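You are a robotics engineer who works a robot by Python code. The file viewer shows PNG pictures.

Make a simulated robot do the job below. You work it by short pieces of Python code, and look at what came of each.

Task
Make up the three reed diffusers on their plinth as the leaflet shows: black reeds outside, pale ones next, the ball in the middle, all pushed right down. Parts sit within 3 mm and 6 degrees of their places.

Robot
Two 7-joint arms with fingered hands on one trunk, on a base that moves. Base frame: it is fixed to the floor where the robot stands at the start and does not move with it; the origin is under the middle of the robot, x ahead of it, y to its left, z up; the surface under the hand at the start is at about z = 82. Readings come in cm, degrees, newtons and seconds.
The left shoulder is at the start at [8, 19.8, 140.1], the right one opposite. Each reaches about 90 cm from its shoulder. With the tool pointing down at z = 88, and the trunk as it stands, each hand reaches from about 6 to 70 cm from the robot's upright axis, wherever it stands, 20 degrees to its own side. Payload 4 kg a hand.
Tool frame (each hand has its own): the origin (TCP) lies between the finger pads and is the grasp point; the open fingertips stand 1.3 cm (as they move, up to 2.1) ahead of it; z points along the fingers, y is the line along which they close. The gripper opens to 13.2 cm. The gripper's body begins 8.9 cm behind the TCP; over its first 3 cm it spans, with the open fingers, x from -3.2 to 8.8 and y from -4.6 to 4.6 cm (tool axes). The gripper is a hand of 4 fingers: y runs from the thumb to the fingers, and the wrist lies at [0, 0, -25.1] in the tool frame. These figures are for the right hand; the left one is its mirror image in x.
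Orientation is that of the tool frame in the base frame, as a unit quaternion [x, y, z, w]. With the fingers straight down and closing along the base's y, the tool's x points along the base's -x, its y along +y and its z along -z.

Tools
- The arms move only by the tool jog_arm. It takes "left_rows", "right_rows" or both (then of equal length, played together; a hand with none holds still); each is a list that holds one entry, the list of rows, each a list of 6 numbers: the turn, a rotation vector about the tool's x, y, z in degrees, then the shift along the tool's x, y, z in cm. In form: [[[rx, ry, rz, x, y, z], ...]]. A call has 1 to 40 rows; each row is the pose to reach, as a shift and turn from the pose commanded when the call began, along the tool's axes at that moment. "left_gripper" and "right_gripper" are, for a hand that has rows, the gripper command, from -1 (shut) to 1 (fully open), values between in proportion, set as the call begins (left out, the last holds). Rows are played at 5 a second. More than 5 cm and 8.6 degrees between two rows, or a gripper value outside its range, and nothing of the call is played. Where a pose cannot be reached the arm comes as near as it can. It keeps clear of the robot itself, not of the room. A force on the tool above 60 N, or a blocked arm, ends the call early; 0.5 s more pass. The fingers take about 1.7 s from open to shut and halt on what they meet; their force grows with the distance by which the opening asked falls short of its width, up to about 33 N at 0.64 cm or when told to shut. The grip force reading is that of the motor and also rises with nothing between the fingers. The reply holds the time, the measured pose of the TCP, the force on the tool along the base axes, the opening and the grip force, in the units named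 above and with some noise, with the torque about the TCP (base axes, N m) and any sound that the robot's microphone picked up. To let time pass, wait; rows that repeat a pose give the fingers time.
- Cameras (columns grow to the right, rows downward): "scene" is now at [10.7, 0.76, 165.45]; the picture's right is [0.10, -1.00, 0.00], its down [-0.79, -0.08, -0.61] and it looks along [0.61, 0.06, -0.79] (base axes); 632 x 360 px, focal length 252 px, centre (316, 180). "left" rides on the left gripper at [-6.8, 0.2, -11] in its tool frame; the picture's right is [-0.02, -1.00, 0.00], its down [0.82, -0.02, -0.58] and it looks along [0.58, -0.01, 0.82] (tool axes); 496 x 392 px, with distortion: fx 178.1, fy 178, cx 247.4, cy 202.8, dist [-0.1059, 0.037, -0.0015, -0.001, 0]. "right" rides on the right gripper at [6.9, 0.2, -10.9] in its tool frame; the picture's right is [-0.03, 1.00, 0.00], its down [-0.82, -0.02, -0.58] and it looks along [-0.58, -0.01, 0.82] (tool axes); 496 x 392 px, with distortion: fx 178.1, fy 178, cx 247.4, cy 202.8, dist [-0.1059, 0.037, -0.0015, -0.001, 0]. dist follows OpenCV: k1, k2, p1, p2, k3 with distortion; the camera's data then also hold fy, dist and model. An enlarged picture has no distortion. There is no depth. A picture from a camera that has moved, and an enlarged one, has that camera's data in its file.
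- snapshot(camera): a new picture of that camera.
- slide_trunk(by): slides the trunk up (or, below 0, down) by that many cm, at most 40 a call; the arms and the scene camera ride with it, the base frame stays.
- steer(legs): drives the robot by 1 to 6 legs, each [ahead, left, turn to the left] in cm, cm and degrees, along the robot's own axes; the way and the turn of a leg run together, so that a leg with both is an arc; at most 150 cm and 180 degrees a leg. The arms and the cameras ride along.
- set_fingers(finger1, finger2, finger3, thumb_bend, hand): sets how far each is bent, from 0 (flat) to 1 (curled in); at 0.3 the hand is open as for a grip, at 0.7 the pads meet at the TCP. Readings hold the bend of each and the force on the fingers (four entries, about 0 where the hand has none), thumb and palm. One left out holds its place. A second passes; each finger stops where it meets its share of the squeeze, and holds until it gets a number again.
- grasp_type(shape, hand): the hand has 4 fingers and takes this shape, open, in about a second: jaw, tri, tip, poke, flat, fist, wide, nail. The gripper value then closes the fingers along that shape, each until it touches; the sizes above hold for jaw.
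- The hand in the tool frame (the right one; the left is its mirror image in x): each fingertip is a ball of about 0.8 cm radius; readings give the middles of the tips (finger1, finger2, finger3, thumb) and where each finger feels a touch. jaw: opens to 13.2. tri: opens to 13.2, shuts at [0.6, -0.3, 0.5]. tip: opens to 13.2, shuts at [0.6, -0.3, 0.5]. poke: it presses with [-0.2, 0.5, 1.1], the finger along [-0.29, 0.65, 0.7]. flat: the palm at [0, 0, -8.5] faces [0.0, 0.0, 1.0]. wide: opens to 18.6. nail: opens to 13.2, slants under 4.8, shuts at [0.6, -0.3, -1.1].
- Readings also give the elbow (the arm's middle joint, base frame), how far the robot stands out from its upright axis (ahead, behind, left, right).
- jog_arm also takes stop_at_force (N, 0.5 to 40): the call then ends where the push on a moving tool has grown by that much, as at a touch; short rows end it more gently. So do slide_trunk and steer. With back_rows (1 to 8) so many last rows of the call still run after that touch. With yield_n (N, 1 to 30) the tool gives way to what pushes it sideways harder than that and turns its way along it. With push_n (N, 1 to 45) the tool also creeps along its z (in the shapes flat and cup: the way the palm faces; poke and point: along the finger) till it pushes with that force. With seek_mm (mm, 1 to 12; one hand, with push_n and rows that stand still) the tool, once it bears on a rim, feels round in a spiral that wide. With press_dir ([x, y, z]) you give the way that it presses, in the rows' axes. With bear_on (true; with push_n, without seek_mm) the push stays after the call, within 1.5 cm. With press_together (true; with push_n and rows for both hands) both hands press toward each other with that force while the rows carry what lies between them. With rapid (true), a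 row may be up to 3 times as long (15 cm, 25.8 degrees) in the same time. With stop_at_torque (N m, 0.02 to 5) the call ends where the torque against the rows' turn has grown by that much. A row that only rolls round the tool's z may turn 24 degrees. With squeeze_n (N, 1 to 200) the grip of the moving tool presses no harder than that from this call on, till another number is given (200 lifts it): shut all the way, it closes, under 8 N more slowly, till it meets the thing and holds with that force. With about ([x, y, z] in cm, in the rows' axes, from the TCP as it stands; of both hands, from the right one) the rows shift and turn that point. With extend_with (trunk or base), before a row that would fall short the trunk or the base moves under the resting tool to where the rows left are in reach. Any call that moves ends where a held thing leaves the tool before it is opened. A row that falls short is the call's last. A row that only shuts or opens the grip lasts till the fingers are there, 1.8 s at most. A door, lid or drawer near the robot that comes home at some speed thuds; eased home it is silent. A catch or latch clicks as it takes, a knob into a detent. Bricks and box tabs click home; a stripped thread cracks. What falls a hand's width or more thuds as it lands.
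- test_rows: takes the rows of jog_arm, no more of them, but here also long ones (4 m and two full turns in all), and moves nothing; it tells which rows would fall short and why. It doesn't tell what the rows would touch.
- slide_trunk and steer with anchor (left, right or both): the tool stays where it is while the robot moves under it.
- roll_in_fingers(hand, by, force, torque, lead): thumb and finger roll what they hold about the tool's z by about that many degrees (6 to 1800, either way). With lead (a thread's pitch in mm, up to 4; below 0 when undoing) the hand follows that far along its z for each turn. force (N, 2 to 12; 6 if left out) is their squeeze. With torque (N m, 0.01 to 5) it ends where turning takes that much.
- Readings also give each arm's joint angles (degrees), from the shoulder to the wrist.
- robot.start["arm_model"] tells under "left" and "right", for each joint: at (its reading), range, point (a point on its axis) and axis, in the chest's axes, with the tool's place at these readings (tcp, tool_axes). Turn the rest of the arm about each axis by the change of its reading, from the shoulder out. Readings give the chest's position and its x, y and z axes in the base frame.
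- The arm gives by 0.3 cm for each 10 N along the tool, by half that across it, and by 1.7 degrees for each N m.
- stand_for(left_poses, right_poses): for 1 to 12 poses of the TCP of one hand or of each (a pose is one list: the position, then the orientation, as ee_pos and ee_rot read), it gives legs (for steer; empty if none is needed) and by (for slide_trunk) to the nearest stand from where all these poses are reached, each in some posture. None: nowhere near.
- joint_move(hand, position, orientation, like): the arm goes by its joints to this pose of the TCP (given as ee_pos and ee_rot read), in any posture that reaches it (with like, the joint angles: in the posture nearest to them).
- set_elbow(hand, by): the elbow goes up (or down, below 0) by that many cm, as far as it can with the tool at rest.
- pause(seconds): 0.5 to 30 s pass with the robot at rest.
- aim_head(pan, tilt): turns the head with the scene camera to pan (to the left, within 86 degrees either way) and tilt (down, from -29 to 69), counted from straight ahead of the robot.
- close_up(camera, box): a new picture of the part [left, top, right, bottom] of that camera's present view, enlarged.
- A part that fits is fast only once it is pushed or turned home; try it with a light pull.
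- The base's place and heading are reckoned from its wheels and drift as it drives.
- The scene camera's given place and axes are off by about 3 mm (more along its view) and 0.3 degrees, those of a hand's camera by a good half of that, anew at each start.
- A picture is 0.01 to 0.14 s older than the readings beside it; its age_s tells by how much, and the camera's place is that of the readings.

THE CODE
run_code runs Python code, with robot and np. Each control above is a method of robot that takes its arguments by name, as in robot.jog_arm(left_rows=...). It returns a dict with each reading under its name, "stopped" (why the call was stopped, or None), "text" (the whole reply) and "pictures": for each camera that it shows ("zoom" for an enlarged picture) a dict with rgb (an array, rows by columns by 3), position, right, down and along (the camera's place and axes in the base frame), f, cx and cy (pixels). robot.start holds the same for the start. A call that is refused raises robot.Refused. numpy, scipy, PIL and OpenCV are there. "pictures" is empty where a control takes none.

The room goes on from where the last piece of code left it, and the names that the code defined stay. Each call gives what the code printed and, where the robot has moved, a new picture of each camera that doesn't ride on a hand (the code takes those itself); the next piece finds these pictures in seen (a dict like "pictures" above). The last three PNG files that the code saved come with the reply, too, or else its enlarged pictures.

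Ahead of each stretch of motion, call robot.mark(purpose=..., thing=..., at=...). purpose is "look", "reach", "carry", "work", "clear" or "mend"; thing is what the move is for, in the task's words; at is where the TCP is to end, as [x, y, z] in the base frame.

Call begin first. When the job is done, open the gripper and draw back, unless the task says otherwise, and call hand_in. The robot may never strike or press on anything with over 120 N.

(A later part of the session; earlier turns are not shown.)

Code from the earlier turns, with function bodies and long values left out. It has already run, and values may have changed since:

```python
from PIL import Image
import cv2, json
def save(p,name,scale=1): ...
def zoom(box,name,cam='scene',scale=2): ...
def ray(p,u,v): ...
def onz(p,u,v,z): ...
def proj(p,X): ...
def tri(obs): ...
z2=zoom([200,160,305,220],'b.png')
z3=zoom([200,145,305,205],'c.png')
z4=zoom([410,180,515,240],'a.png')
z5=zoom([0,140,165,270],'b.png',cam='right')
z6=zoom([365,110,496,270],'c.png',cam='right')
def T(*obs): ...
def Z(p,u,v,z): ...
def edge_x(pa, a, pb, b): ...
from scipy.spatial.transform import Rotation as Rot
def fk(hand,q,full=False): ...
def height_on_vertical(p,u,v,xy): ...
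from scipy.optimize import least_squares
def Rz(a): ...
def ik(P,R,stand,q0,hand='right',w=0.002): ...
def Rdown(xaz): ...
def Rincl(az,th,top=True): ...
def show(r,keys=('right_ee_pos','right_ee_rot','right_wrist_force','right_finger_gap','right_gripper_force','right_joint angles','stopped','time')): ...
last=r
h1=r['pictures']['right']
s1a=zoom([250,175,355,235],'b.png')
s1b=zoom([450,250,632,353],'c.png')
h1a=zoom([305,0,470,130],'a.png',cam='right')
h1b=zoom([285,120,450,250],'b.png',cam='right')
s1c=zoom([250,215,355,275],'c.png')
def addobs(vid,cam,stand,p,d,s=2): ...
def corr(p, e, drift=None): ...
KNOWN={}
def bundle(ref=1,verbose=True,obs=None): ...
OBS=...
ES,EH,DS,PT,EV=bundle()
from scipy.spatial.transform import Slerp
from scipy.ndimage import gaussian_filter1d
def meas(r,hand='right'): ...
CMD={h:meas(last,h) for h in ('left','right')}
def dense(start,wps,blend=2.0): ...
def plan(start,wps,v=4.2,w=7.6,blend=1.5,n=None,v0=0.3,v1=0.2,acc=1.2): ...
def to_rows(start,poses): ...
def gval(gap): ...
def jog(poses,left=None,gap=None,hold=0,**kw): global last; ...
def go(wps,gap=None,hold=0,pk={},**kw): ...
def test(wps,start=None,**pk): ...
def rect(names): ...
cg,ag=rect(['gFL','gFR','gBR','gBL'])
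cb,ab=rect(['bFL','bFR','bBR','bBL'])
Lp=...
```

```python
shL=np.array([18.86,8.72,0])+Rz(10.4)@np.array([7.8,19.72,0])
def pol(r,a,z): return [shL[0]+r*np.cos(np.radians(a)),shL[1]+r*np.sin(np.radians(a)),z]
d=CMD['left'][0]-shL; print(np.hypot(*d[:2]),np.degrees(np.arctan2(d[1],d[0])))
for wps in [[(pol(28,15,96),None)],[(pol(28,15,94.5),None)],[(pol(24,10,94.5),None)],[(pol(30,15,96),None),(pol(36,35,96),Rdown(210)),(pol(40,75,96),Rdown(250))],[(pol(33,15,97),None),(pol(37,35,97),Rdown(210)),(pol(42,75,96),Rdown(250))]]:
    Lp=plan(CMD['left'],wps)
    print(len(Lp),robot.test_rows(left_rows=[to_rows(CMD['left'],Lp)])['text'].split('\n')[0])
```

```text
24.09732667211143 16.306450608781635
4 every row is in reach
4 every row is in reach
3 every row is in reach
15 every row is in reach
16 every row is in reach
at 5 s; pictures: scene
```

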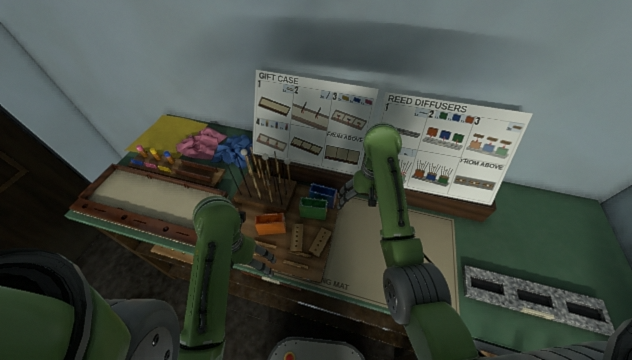

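```python
Rp=plan(CMD['right'],[([72.0,21,96.5],Rdown(110)),([72.05,24.8,94.5],Rdown(98.2))])
Lp=plan(CMD['left'],[(pol(30,15,96),None),(pol(36,35,96),Rdown(210)),(pol(40,75,96),Rdown(250))],n=max(len(Rp),16))
if len(Rp)<len(Lp): Rp=plan(CMD['right'],[([72.0,21,96.5],Rdown(110)),([72.05,24.8,94.5],Rdown(98.2))],n=len(Lp))
robot.mark(purpose='reach',thing='green bottle',at=[72.05,24.8,90.3])
r=jog(Rp,left=Lp,gap=4.1); print(r['right_fingertips'],r['left_ee_pos'],r['pictures'].keys())
h2=robot.snapshot(camera='right')['pictures']['right']; save(h2,'a.png',2)
h2a=zoom([140,40,360,214],'b.png',cam='right')
s2a=zoom([270,165,375,225],'c.png')
```

```text
t 9.8 rows 16 pos [71.84 24.73 94.58] err [-0.21 -0.07  0.08] rot err [-0.17  0.15  0.08] F [0.2, -0.8, -0.2] gap 4.1 grip 0.0 q [-29, 21, 48, 29, 42, -122, 73] chest 137.19 stopped None
["left joints allow a turn about the tool's z of: [330.0, -40.0]", "right joints allow a turn about the tool's z of: [100.0, -250.0]"]
[[1.82, 2.78, 0.53], [-1.85, 2.84, 0.49], [-1.84, -2.81, 0.48], [1.78, -2.9, 0.42]] [33.21, 68.17, 96.09] dict_keys([])
at 10 s; pictures: scene, a.png, b.png, c.png
```

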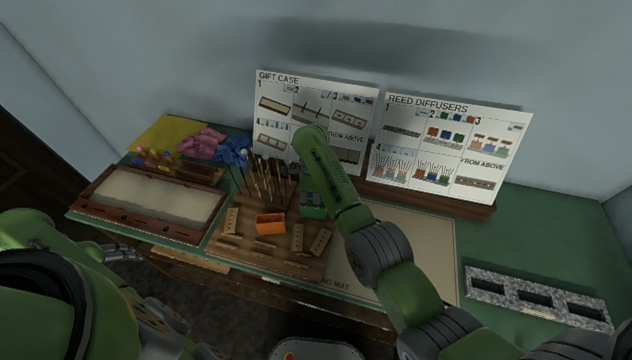

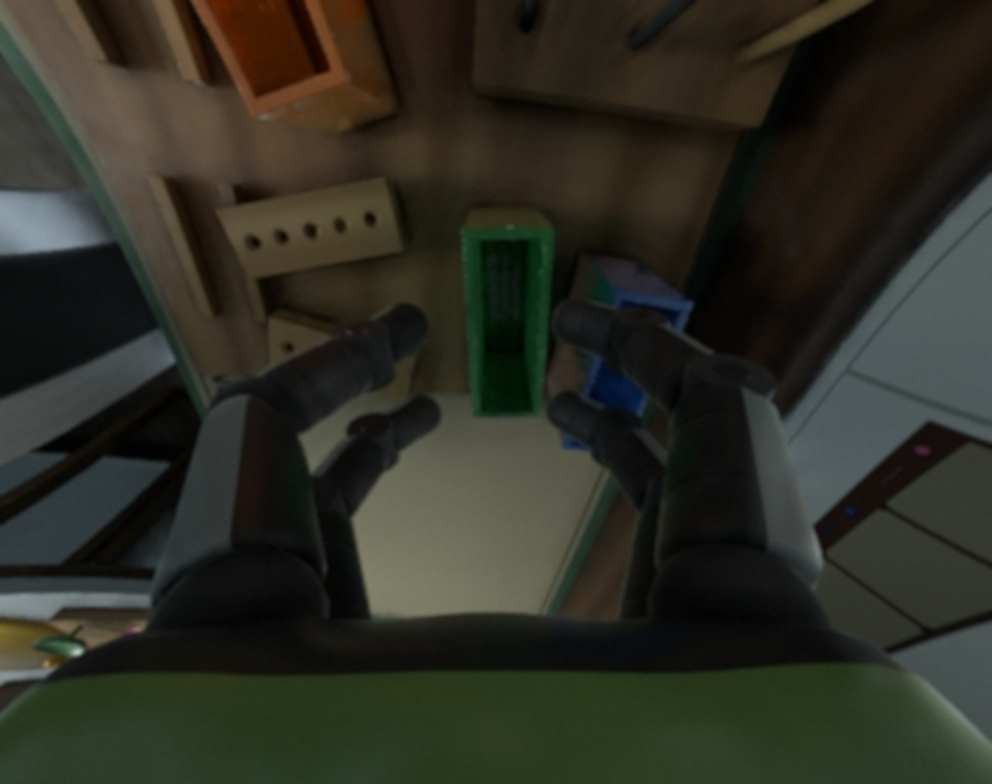

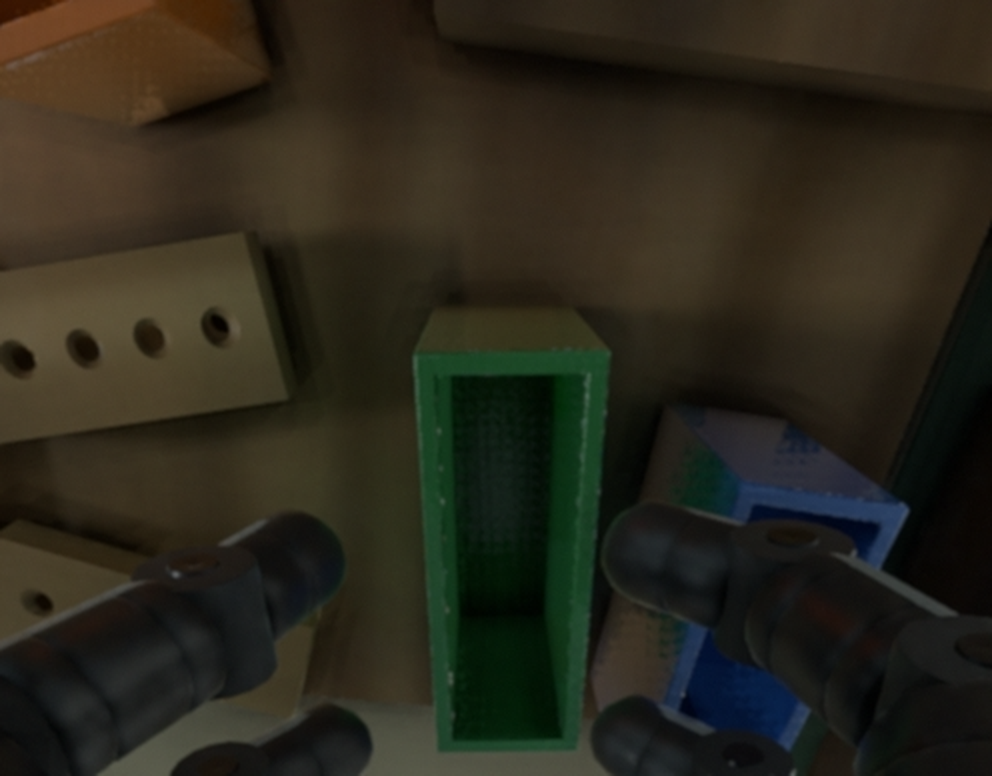

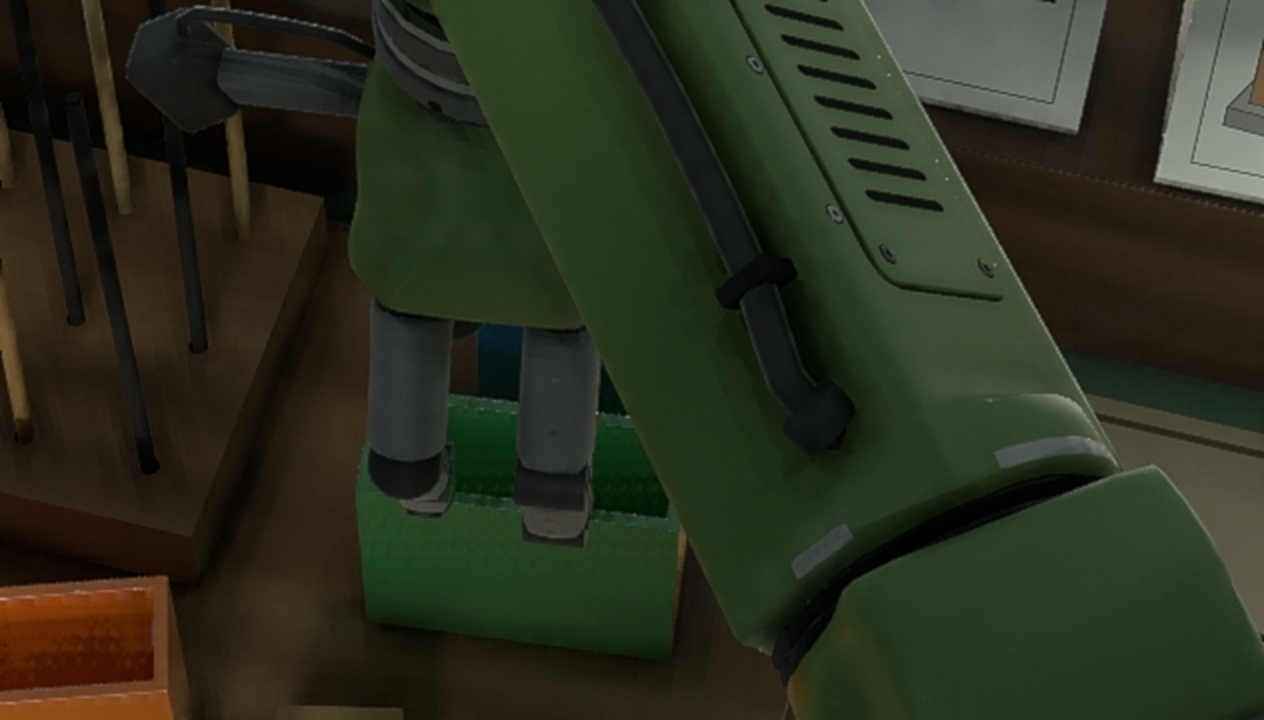

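```python
ps=[robot.snapshot(camera='right')['pictures']['right'] for i in range(6)]
print(np.array([np.r_[p['position'],p['along']] for p in ps]).round(4).tolist())
P,R=meas(last)
def ontool(p,u,v,ax,val,P,R):
    o,d=ray(p,u/2,v/2); o=R.T@(o-P); d=R.T@d; return o+d*(val-o[ax])/d[ax]
print('cam in tool',R.T@(h2['position']-P),R.T@h2['right'],R.T@h2['down'],R.T@h2['along'])
print('distal',ontool(h2a,793,537,0,2.7,P,R),ontool(h2a,192,566,0,2.7,P,R),'mid',ontool(h2,742,373,0,2.8,P,R), 'distal2',ontool(h2a,740,757,0,-0.95,P,R))
def draw(p,name,pts=(),lines=(),spheres=(),s=2,gain=1.0):
    im=cv2.resize(np.clip(np.asarray(p['rgb'])*gain,0,255).astype(np.uint8),None,fx=s,fy=s,interpolation=cv2.INTER_CUBIC)
    q=lambda X:(proj(p,X)*s-0.5)
    for X in pts:
        u,v=q(X)[0]
        if abs(u)<5000 and abs(v)<5000: cv2.drawMarker(im,(int(round(u)),int(round(v))),(255,255,0),cv2.MARKER_CROSS,11,1)
    for L in lines:
        cv2.polylines(im,[np.round(np.clip(q(np.array(L)),-2e4,2e4)*16).astype(np.int32)],False,(255,60,60),1,cv2.LINE_AA,4)
    for X,rad in spheres:
        d=X-p['position']; D=np.linalg.norm(d); d/=D; a=np.cross(d,[0.3,0.5,1]); a/=np.linalg.norm(a); b=np.cross(d,a); t=np.linspace(0,2*np.pi,40)[:,None]
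        cv2.polylines(im,[np.round(q(X-d*rad*rad/D+rad*np.sqrt(1-(rad/D)**2)*(a*np.cos(t)+b*np.sin(t)))*16).astype(np.int32)],False,(0,255,255),1,cv2.LINE_AA,4)
    Image.fromarray(im).save(name)
h2b=zoom([190,90,360,225],'b.png',cam='right')
draw(corr(h2b,EH),'b.png',lines=[[PT[b+k] for k in ('FL','FR','BR','BL','FL')] for b in 'gb'],spheres=[(P+R@np.array(t),0.8) for t in last['right_fingertips']],gain=1.8)
h2c=zoom([90,30,250,155],'a.png',cam='right')
```

```text
[[71.07, 31.47, 105.57, 0.0683, -0.5758, -0.8148], [71.07, 31.47, 105.57, 0.0683, -0.5758, -0.8148], [71.07, 31.47, 105.57, 0.0683, -0.5758, -0.8148], [71.07, 31.47, 105.57, 0.0683, -0.5758, -0.8148], [71.07, 31.47, 105.57, 0.0683, -0.5758, -0.8148], [71.07, 31.47, 105.57, 0.0683, -0.5758, -0.8148]]
cam in tool [  6.75   0.17 -11.01] [-0.02  1.   -0.  ] [-0.82 -0.02 -0.58] [-0.58 -0.01  0.82]
distal [ 2.7   4.61 -0.66] [ 2.7  -4.   -1.22] mid [ 2.8   5.66 -4.36] distal2 [-0.95  4.35 -1.15]
at 10 s; pictures: b.png, a.png
```

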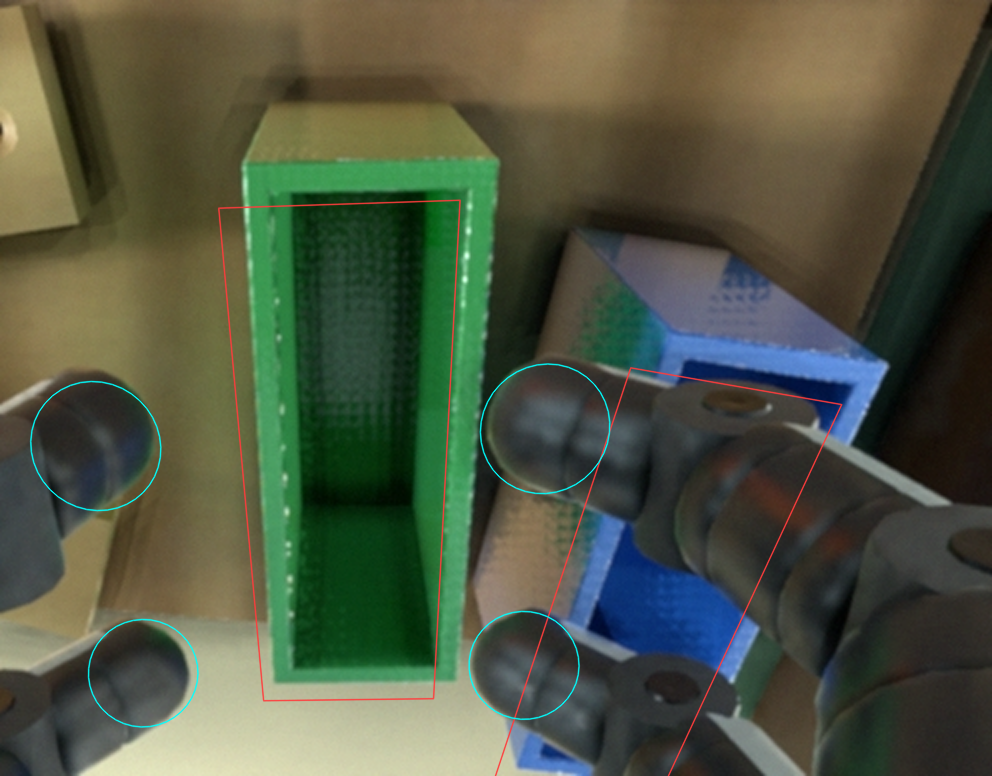

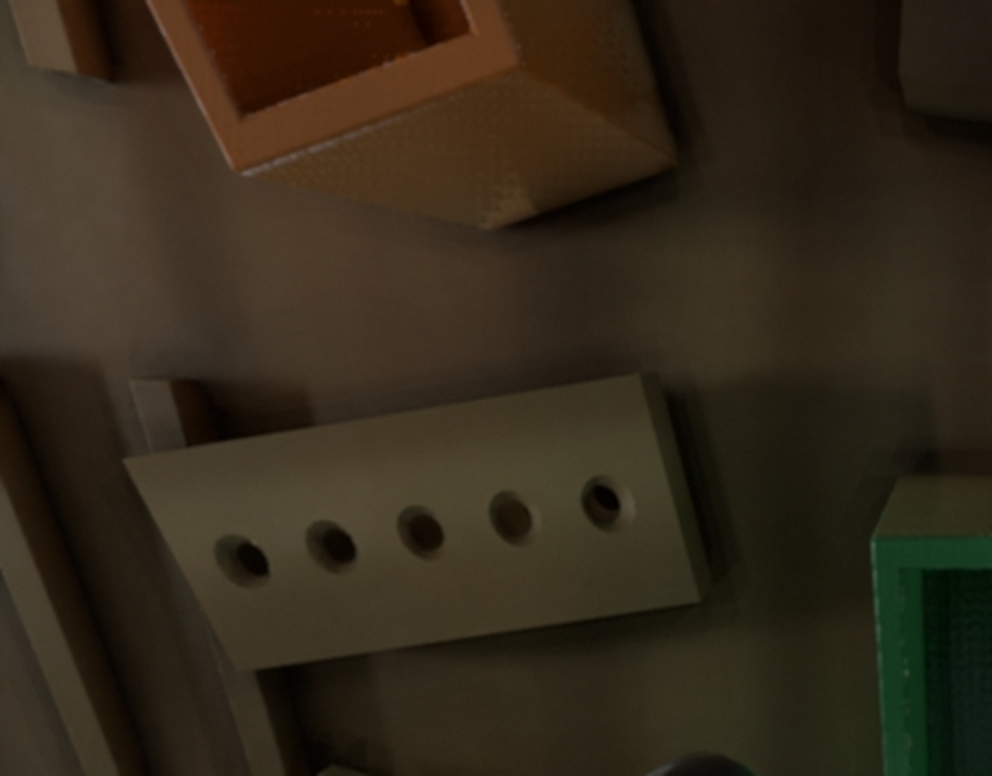

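```python
addobs('h2','right',1,h2b,dict(gFL=(243,163),gBL=(499,158),gFR=(275,682),gBR=(456,680),gFLb=(270,103),bFL=(668,331),bBL=(888,365),bFR=(518,768)))
addobs('h2','right',1,h2c,dict(M0=(243,561),M1=(331,547),M2=(420,532),M3=(513,518),M4=(608,503),Mfr=(232,670),Mbr=(698,601),oFR=(240,175),oBR=(519,66),oFRb=(486,229)))
ES,EH,DS,PT,EV=bundle(); print(EV)
for b in 'gbo': print(b,rect([b+'FL',b+'FR',b+'BR',b+'BL']))
for n in PT: print(n,PT[n],end='; ')
print(); print(last['text'])
```

```text
scene [-0.09  0.36 -0.36 -0.12  0.21 -0.12] [0.19 0.24 0.47 0.13 0.13 0.14] 
hand [-0.02  0.38  0.39  0.26  0.14  0.13] [0.07 0.21 0.23 0.12 0.11 0.13] 
drift [0] [[0.44 0.17 0.04]] rms px 0.49925266817372504
outliers [(('s0', 'gFL'), [0.0, 3.1]), (('h0', 'gFL'), [2.0, -0.5]), (('h2', 'Mfr'), [2.9, 0.7])]
{'h0': array([-0.  , -0.  ,  0.  ,  0.01, -0.02, -0.01]), 'h1': array([ 0.  ,  0.02, -0.01,  0.01,  0.01,  0.05]), 'h2': array([-0.  , -0.  ,  0.01,  0.  ,  0.02, -0.02]), 's0': array([-0.  ,  0.  ,  0.01, -0.  , -0.  , -0.01]), 's1': array([ 0.  ,  0.  , -0.01, -0.  ,  0.01,  0.01])}
g (array([72.53, 24.36, 90.55]), np.float64(97.59385882387443))
b (array([78.45, 22.5 , 90.58]), np.float64(88.42800039823986))
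o (array([62.74, 36.25, 90.77]), np.float64(112.65448118552652))
L1 [ 59.2  -41.43  84.44]; L2 [ 59.26 -49.24  84.5 ]; L3 [ 58.49 -49.34  84.43]; M0 [58.48 26.08 85.39]; M1 [60.11 26.5  85.34]; M2 [61.75 26.93 85.29]; M3 [63.41 27.37 85.26]; M4 [65.09 27.81 85.19]; Mbr [66.66 26.35 85.26]; Mfr [57.81 24.03 85.36]; PBR [ 67.89 -64.68  83.82]; R0 [59.04 19.72 85.2 ]; R1 [60.71 19.38 85.2 ]; R2 [62.38 19.03 85.17]; R3 [64.05 18.69 85.17]; R4 [65.72 18.35 85.13]; Rbl [67.29 19.84 85.09]; Rbr [66.38 16.32 85.4 ]; Rfl [58.28 21.71 85.16]; Rfr [57.57 18.19 85.2 ]; bBL [80.37 27.   90.6 ]; bBR [80.07 17.91 90.59]; bFL [76.78 27.1  90.6 ]; bFR [76.58 17.98 90.55]; bFRb [76.46 18.   83.45]; gBL [73.68 29.13 90.56]; gBR [74.86 20.1  90.55]; gFL [70.18 28.62 90.56]; gFLb [70.17 28.65 83.23]; gFR [71.41 19.58 90.53]; gFRb [71.24 19.61 83.48]; kFR [69.91 33.79 86.07]; oBL [62.79 41.17 90.66]; oBR [66.09 32.74 90.56]; oFL [59.24 39.62 91.26]; oFR [62.86 31.46 90.58]; oFRb [62.8  31.49 83.24]; pLFR [ 61.18 -37.06  84.22]; pMBR [ 64.83 -50.01  84.3 ]; pMFL [ 61.08 -40.7   84.38]; pMFR [ 61.2  -49.98  84.31]; pRFL [ 61.32 -53.79  84.1 ]; pRFR [ 61.18 -62.77  84.48]; r04 [71.79 35.85 86.08]; r14 [76.11 35.86 86.2 ]; 
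time: 9.8
left_ee_pos: [33.21, 68.17, 96.09]
left_ee_rot: [-0.573, 0.819, -0.001, 0.001]
left_wrist_force: [0.0, -0.5, -0.5]
left_ft_torque: [0.0, 0.02, -0.02]
left_finger_gap: 13.17
left_gripper_force: 0.1
left_shape: jaw
left_bend: [0.3, 0.3, 0.3, 0.3]
left_finger forces: [0.0, 0.0, 0.1, 0.0, 0.1, 0.0]
left_fingertips: [[-1.83, 7.33, 0.53], [1.85, 7.36, 0.56], [1.78, -7.35, 0.51], [-1.82, -7.41, 0.54]]
left_joint angles: [65.1, -20.3, 72.8, 57.9, 56.1, -142.6, 140.5]
left_elbow: [25.5, 38.87, 114.42]
right_ee_pos: [71.84, 24.73, 94.58]
right_ee_rot: [0.654, 0.756, -0.002, 0.0]
right_wrist_force: [0.2, -0.8, -0.2]
right_ft_torque: [0.02, 0.01, 0.01]
right_finger_gap: 4.1
right_gripper_force: 0.0
right_shape: jaw
right_bend: [0.58, 0.58, 0.58, 0.58]
right_finger forces: [0.0, 0.1, 0.1, 0.0, 0.0, 0.0]
right_fingertips: [[1.82, 2.78, 0.53], [-1.85, 2.84, 0.49], [-1.84, -2.81, 0.48], [1.78, -2.9, 0.42]]
right_joint angles: [-28.8, 20.8, 48.4, 29.0, 41.8, -121.6, 72.6]
right_elbow: [48.02, 5.23, 118.97]
left joints allow a turn about the tool's z of: [330.0, -40.0]
right joints allow a turn about the tool's z of: [100.0, -250.0]
trunk travel left (down, up): [-78.3, 5.7]
robot x, y, heading: [18.38, 8.65, 10.6]
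stands out: [61.8, 27.5, 64.6, 28.8]
chest position: [18.95, 8.96, 137.19]
chest axes: [[0.9835, 0.1807, -0.0019], [-0.1807, 0.9835, -0.0016], [0.0016, 0.0019, 1.0]]
head pan, tilt: [5.5, 52.2]
at 10 s; pictures: none, as the robot has not moved
```

```python
for i in range(2):
    r=robot.pause(seconds=0.5); last=r; P,R=meas(r); p=robot.snapshot(camera='right')['pictures']['right']; s=robot.snapshot(camera='scene')['pictures']['scene']
    print(P,r['right_ee_rot'],r['right_joint angles'],r['chest position'],p['position'],p['along'].tolist(),p['right'].tolist(),R.T@(p['position']-P),s['position'],s['along'].tolist(),r['right_fingertips'])
print(h1['position'],h1['along'].tolist(),s1a['position'],s1a['along'].tolist(),s2a['position'],s2a['along'].tolist(),h2['along'].tolist(),h2['right'].tolist())
P1=np.array([71.68,8.21,98.83]);R1=Rot.from_quat([-0.091,0.996,-0.001,0.0]).as_matrix(); print(R1.T@(h1['position']-P1))
```

```text
[71.86 24.73 94.61] [0.654, 0.756, -0.002, 0.0] [-28.7, 20.9, 48.4, 28.9, 41.8, -121.7, 72.6] [18.96, 8.97, 137.19] [ 71.09  31.47 105.6 ] [0.0683, -0.5759, -0.8147] [0.9927, 0.1203, -0.0018] [  6.75   0.17 -11.01] [ 29.15  11.6  162.69] [0.5882, 0.166, -0.7915] [[1.82, 2.78, 0.53], [-1.85, 2.84, 0.49], [-1.84, -2.81, 0.48], [1.78, -2.9, 0.42]]
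[71.86 24.71 94.61] [0.654, 0.756, -0.002, 0.0] [-28.7, 20.8, 48.4, 28.9, 41.8, -121.7, 72.6] [18.95, 8.96, 137.19] [ 71.09  31.45 105.6 ] [0.0683, -0.5759, -0.8147] [0.9927, 0.1203, -0.0017] [  6.75   0.17 -11.01] [ 29.14  11.59 162.69] [0.5883, 0.1661, -0.7914] [[1.82, 2.78, 0.53], [-1.85, 2.84, 0.49], [-1.84, -2.81, 0.48], [1.78, -2.9, 0.42]]
[ 64.85   7.12 109.75] [0.5696, 0.0903, -0.817] [ 29.11  11.37 162.78] [0.5884, 0.1672, -0.7911] [ 29.14  11.59 162.69] [0.5883, 0.1661, -0.7914] [0.0683, -0.5758, -0.8148] [0.9927, 0.1203, -0.0018]
[  6.92   0.14 -10.92]
at 11 s; pictures: scene
```

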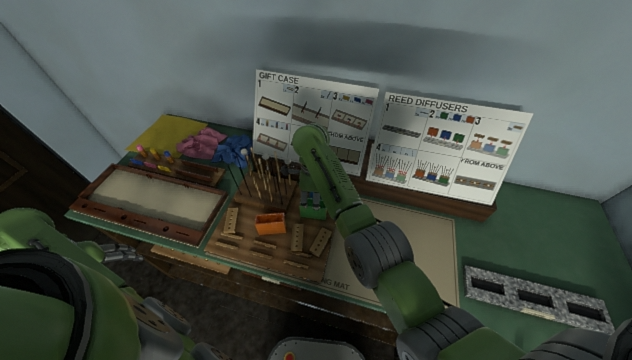

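```python
def camC(p): 
    C=np.stack([p['right'],p['down'],p['along']],1); U,_,Vt=np.linalg.svd(C); return U@Vt
R0_=Rot.from_quat(robot.start['right_ee_rot']).as_matrix()
Cs=[R0_.T@camC(z6),R1.T@camC(h1),R.T@camC(h2)]
CT=Rot.from_matrix(Cs).mean().as_matrix(); print([np.degrees(Rot.from_matrix(c@CT.T).as_rotvec()) for c in Cs]); print(CT.round(4).tolist())
cT=np.array([6.9,0.18,-10.93])
def tool_of(p):
    Rt=camC(p)@CT.T; return np.asarray(p['position'])-Rt@cT,Rt
def addtips(vid,stand,p,tips,px):
    Pt,Rt=tool_of(p); d={}
    for i,q in px.items():
        KNOWN[vid+'tip%d'%i]=Pt+Rt@np.array(tips[i]); d[vid+'tip%d'%i]=q
    addobs(vid,'right',stand,p,d)
addtips('h2',1,h2b,last['right_fingertips'],{0:(551,424),1:(529,661),2:(136,671),3:(90,433)})
OBS=[o for o in OBS if not (o[0]=='s0' and o[4]=='gFL') and not (o[0]=='h2' and o[4]=='Mfr')]
ES,EH,DS,PT,EV=bundle()
for b in 'gbo': print(b,rect([b+'FL',b+'FR',b+'BR',b+'BL']),[np.linalg.norm(PT[b+i]-PT[b+j]).round(2) for i,j in (('FL','FR'),('BL','BR'),('FL','BL'),('FR','BR'))])
Pt,Rt=tool_of(h2); print(Pt)
hc=corr(h2b,EH)
draw(hc,'b.png',lines=[[PT[b+k] for k in ('FL','FR','BR','BL','FL')] for b in 'gb'],spheres=[(Pt+Rt@np.array(t),0.8) for t in last['right_fingertips']],gain=1.8)
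for n in ['gFL','gFR','gBR','gBL','bFL','bFR']: print(n,Rt.T@(PT[n]-Pt))
print('distal',ontool(corr(h2a,EH),793,537,0,2.7,Pt,Rt),ontool(corr(h2a,EH),192,566,0,2.7,Pt,Rt),'mid',ontool(corr(h2,EH),742,373,0,2.8,Pt,Rt), 'distal2',ontool(corr(h2a,EH),740,757,0,-0.95,Pt,Rt))
zz=zoom([0,200,160,290],'a.png')
```

```text
[array([ 0.09, -0.04, -0.01]), array([-0.06,  0.05,  0.03]), array([-0.02, -0.01, -0.02])]
[[-0.0241, -0.8161, -0.5773], [0.9997, -0.0202, -0.0133], [-0.0008, -0.5775, 0.8164]]
scene [ 0.01  0.39 -0.21 -0.11  0.15 -0.24] [0.18 0.19 0.2  0.12 0.12 0.12] 
hand [-0.02  0.36  0.44  0.18  0.16  0.02] [0.04 0.04 0.05 0.11 0.08 0.1 ] 
drift [0] [[0.53 0.17 0.05]] rms px 0.4677018152463389
outliers [(('h2', 'h2tip0'), [0.1, -2.6])]
g (array([72.54, 24.34, 90.53]), np.float64(97.73332143807944)) [np.float64(9.11), np.float64(9.09), np.float64(3.54), np.float64(3.48)]
b (array([78.45, 22.49, 90.58]), np.float64(88.5252537648331)) [np.float64(9.11), np.float64(9.08), np.float64(3.57), np.float64(3.48)]
o (array([62.74, 36.18, 90.75]), np.float64(112.92742614226599)) [np.float64(8.93), np.float64(9.03), np.float64(3.92), np.float64(3.47)]
[71.86 24.58 94.66]
gFL [ 4.22 -1.08  4.13]
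gFR [-4.89 -1.14  4.15]
gBR [-4.87  2.34  4.12]
gBL [4.22 2.46 4.1 ]
bFL [1.77 5.24 4.05]
bFR [-7.21  3.74  4.13]
distal [ 2.7   4.21 -1.36] [ 2.7  -3.61 -1.88] mid [ 2.8   5.13 -4.76] distal2 [-0.95  4.15 -1.38]
at 11 s; pictures: b.png, a.png
```

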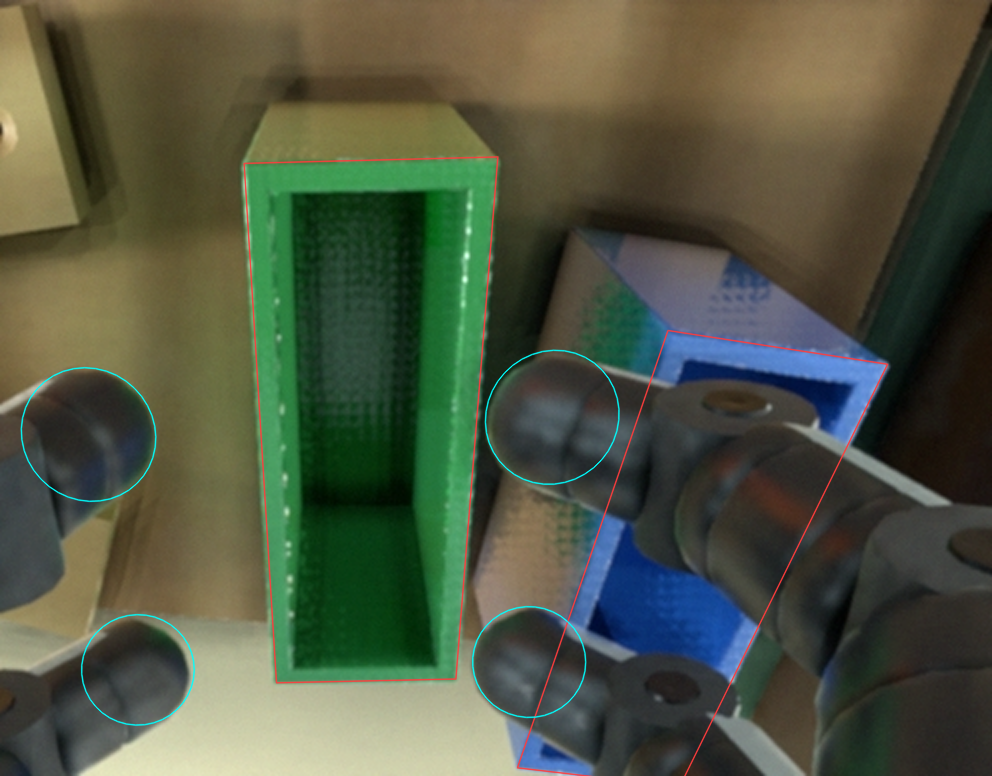

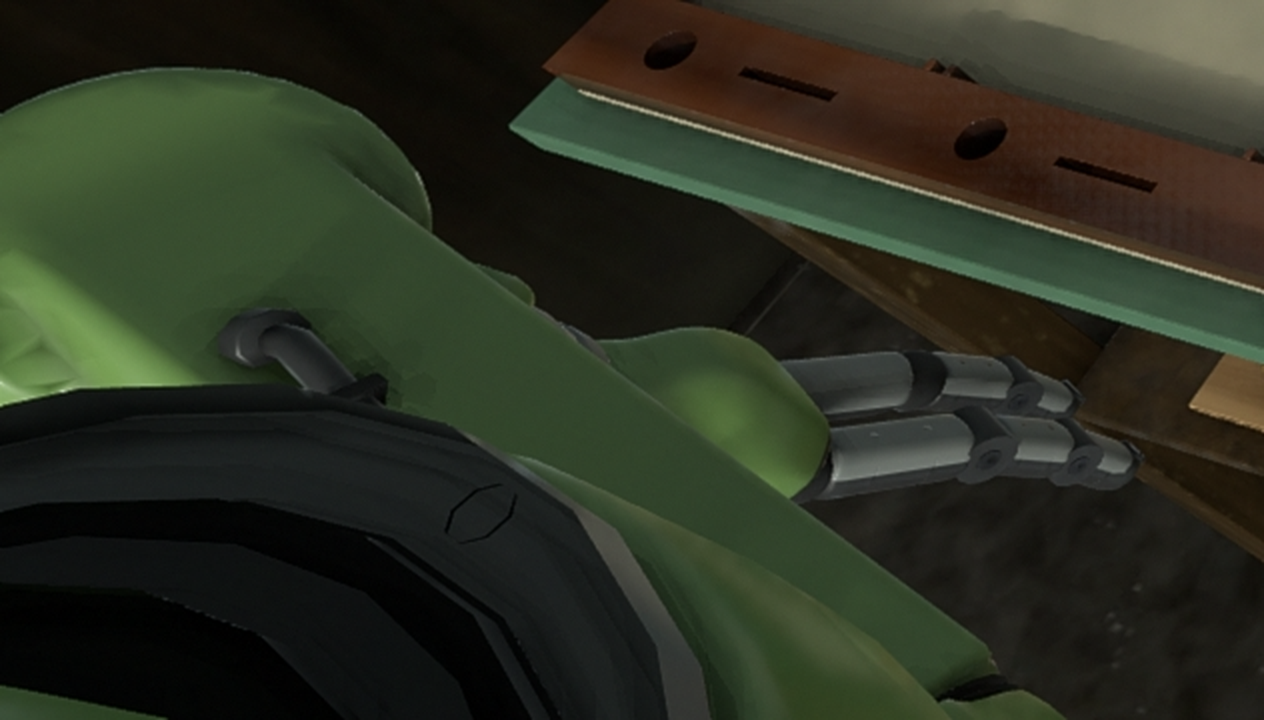

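```python
def snap(cam='right'):
    p=robot.snapshot(camera=cam)['pictures'][cam]; return p
def sync():
    p=snap(); CMD['right']=tool_of(p); return p
def hz(box,cam='right'):
    p=robot.close_up(camera=cam,box=[float(b) for b in box])['pictures']['zoom']; return p
def zoom_at(X,half,cam='right',p=None):
    p=p or snap(cam); u,v=proj(corr(p,EH if cam=='right' else ES),X)[0]
    W,H=(496,392) if cam=='right' else (632,360); hw=half; hh=half*H/W
    u=np.clip(u,hw,W-hw); v=np.clip(v,hh,H-hh)
    return hz([u-hw,v-hh,u+hw,v+hh],cam)
def C(p): return corr(p,EH if p['rgb'].shape[1]==496 else ES)
sync(); Pt,Rt=CMD['right']
Pg=Pt+Rt@np.array([1.17,0.55,0]); Pg[2]=Pt[2]-4.22; Rg=Rdown(97.7); print(Pg)
r=go([(Pg+[0,0,2.2],Rg),(Pg,Rg)],pk=dict(v=0.8,blend=0.5),stop_at_force=4)
print(r['right_finger forces'])
if not r['stopped']:
    r=jog([CMD['right']],gap=0,squeeze_n=16); print(r['right_finger forces'],r['right_fingertips'])
p=snap(); print(tool_of(p)[0]); draw(C(hz([150,60,370,234])),'a.png',gain=1.7)
```

```text
[72.26 25.8  90.47]
t 13.1 rows 7 pos [72.2  26.17 90.39] err [-0.06  0.37 -0.08] rot err [ 0.17 -0.15  0.17] F [0.0, 0.6, -0.2] gap 4.1 grip 0.2 q [-30, 26, 39, 28, 37, -112, 68] chest 137.19 stopped None
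["right joints allow a turn about the tool's z of: [110.0, -240.0]"]
[0.1, 0.0, 0.0, 0.0, 0.0, 0.0]
t 14.4 rows 1 pos [72.27 25.96 90.32] err [ 0.01  0.16 -0.15] rot err [ 0.25 -0.06  0.17] F [0.2, 0.3, -0.2] gap 3.14 grip 16.0 q [-29, 26, 39, 28, 37, -112, 68] chest 137.18 stopped None
["right joints allow a turn about the tool's z of: [110.0, -240.0]"]
[13.9, 13.4, 12.9, 0.0, 14.5, 0.0] [[1.77, 2.35, 0.49], [-1.8, 2.48, 0.48], [-1.74, -2.34, 0.41], [1.81, -2.18, 0.44]]
[72.23 25.88 90.3 ]
at 14 s; pictures: scene, a.png
```

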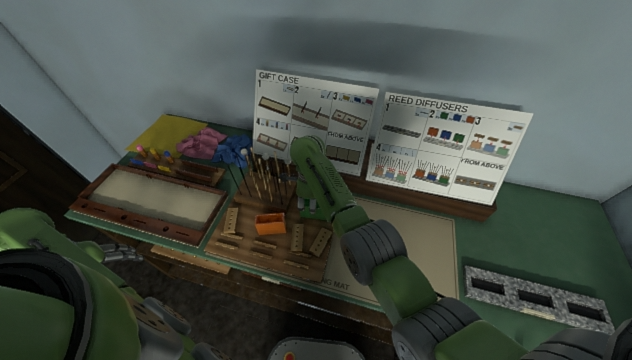

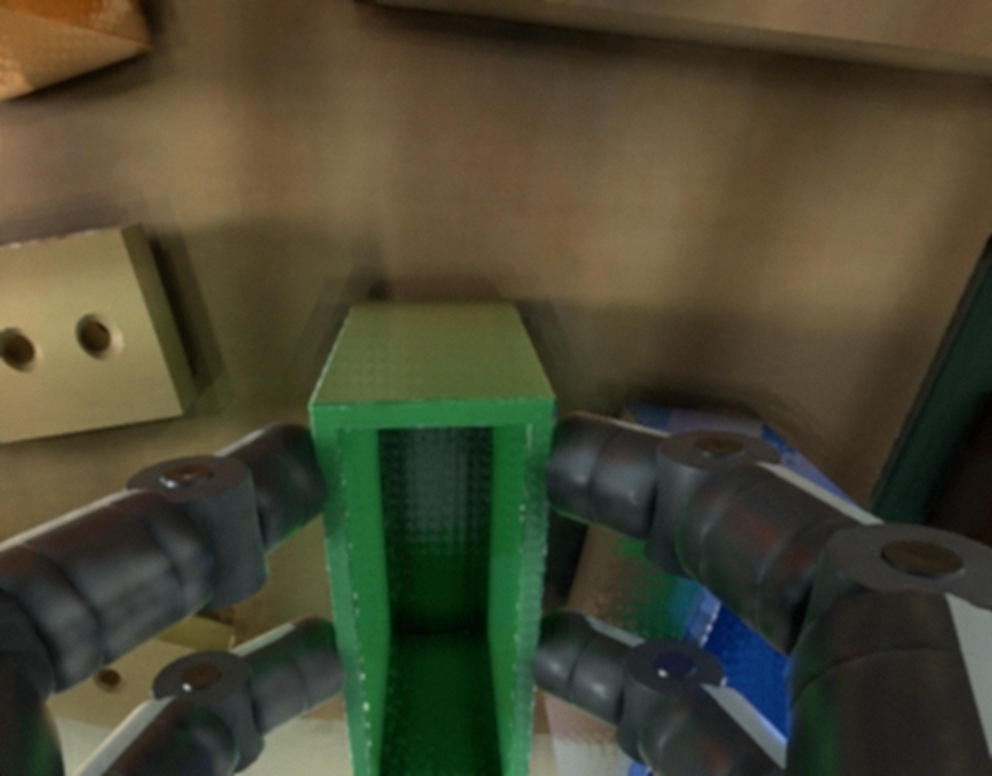

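```python
sync(); Pt,Rt=CMD['right']
robot.mark(purpose='carry',thing='green bottle',at=[63.05,-56.7,90.4])
wps=[(Pt+[-0.1,0,3.2],Rt),([71.5,17,95],Rdown(95)),([69,-15,95],Rdown(92)),([63.6,-50,95],Rdown(90.5)),([63.05,-56.7,93.3],Rdown(90.5))]
r=go(wps); print(r['right_finger forces'])
h3=sync(); print(CMD['right'][0]); draw(C(h3),'a.png',gain=1.3); h3a=hz([165,70,335,204]); draw(C(h3a),'b.png',gain=1.4)
```

```text
t 19.9 rows 25 pos [ 62.92 -56.72  93.24] err [-0.13 -0.02 -0.06] rot err [ 0.4   0.24 -0.01] F [0.5, 0.4, -1.7] gap 3.05 grip 15.5 q [66, 36, 30, 28, 38, -115, -18] chest 137.03 stopped None
["right joints allow a turn about the tool's z of: [190.0, -160.0]"]
[13.7, 13.4, 12.7, 0.1, 14.3, 0.1]
[ 62.76 -56.66  93.28]
at 20 s; pictures: scene, a.png, b.png
```

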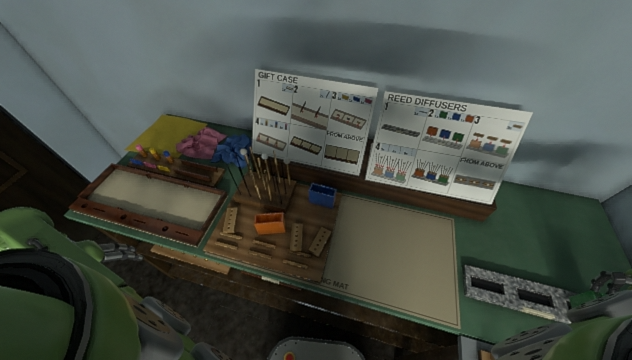

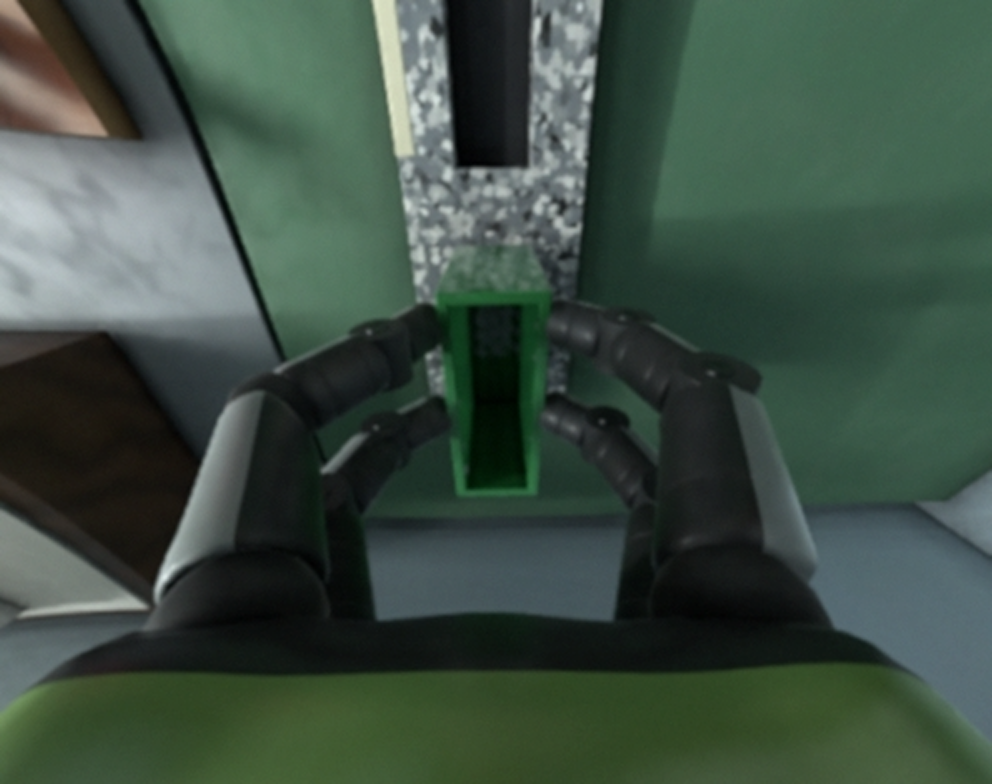

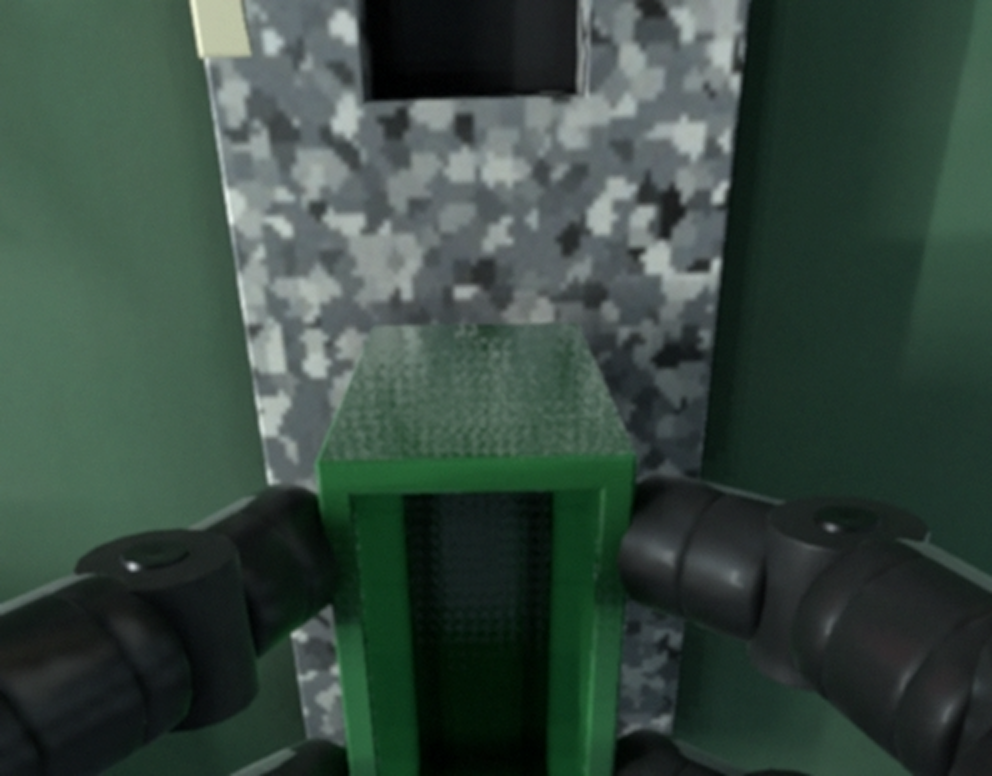

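```python
h3b=hz([175,130,335,256]); draw(C(h3b),'a.png',gain=1.6)
h3c=hz([175,0,320,114]); draw(C(h3c),'b.png',gain=1.4)
s3=zoom([455,250,560,310],'c.png')
```

```text
at 20 s; pictures: a.png, b.png, c.png
```

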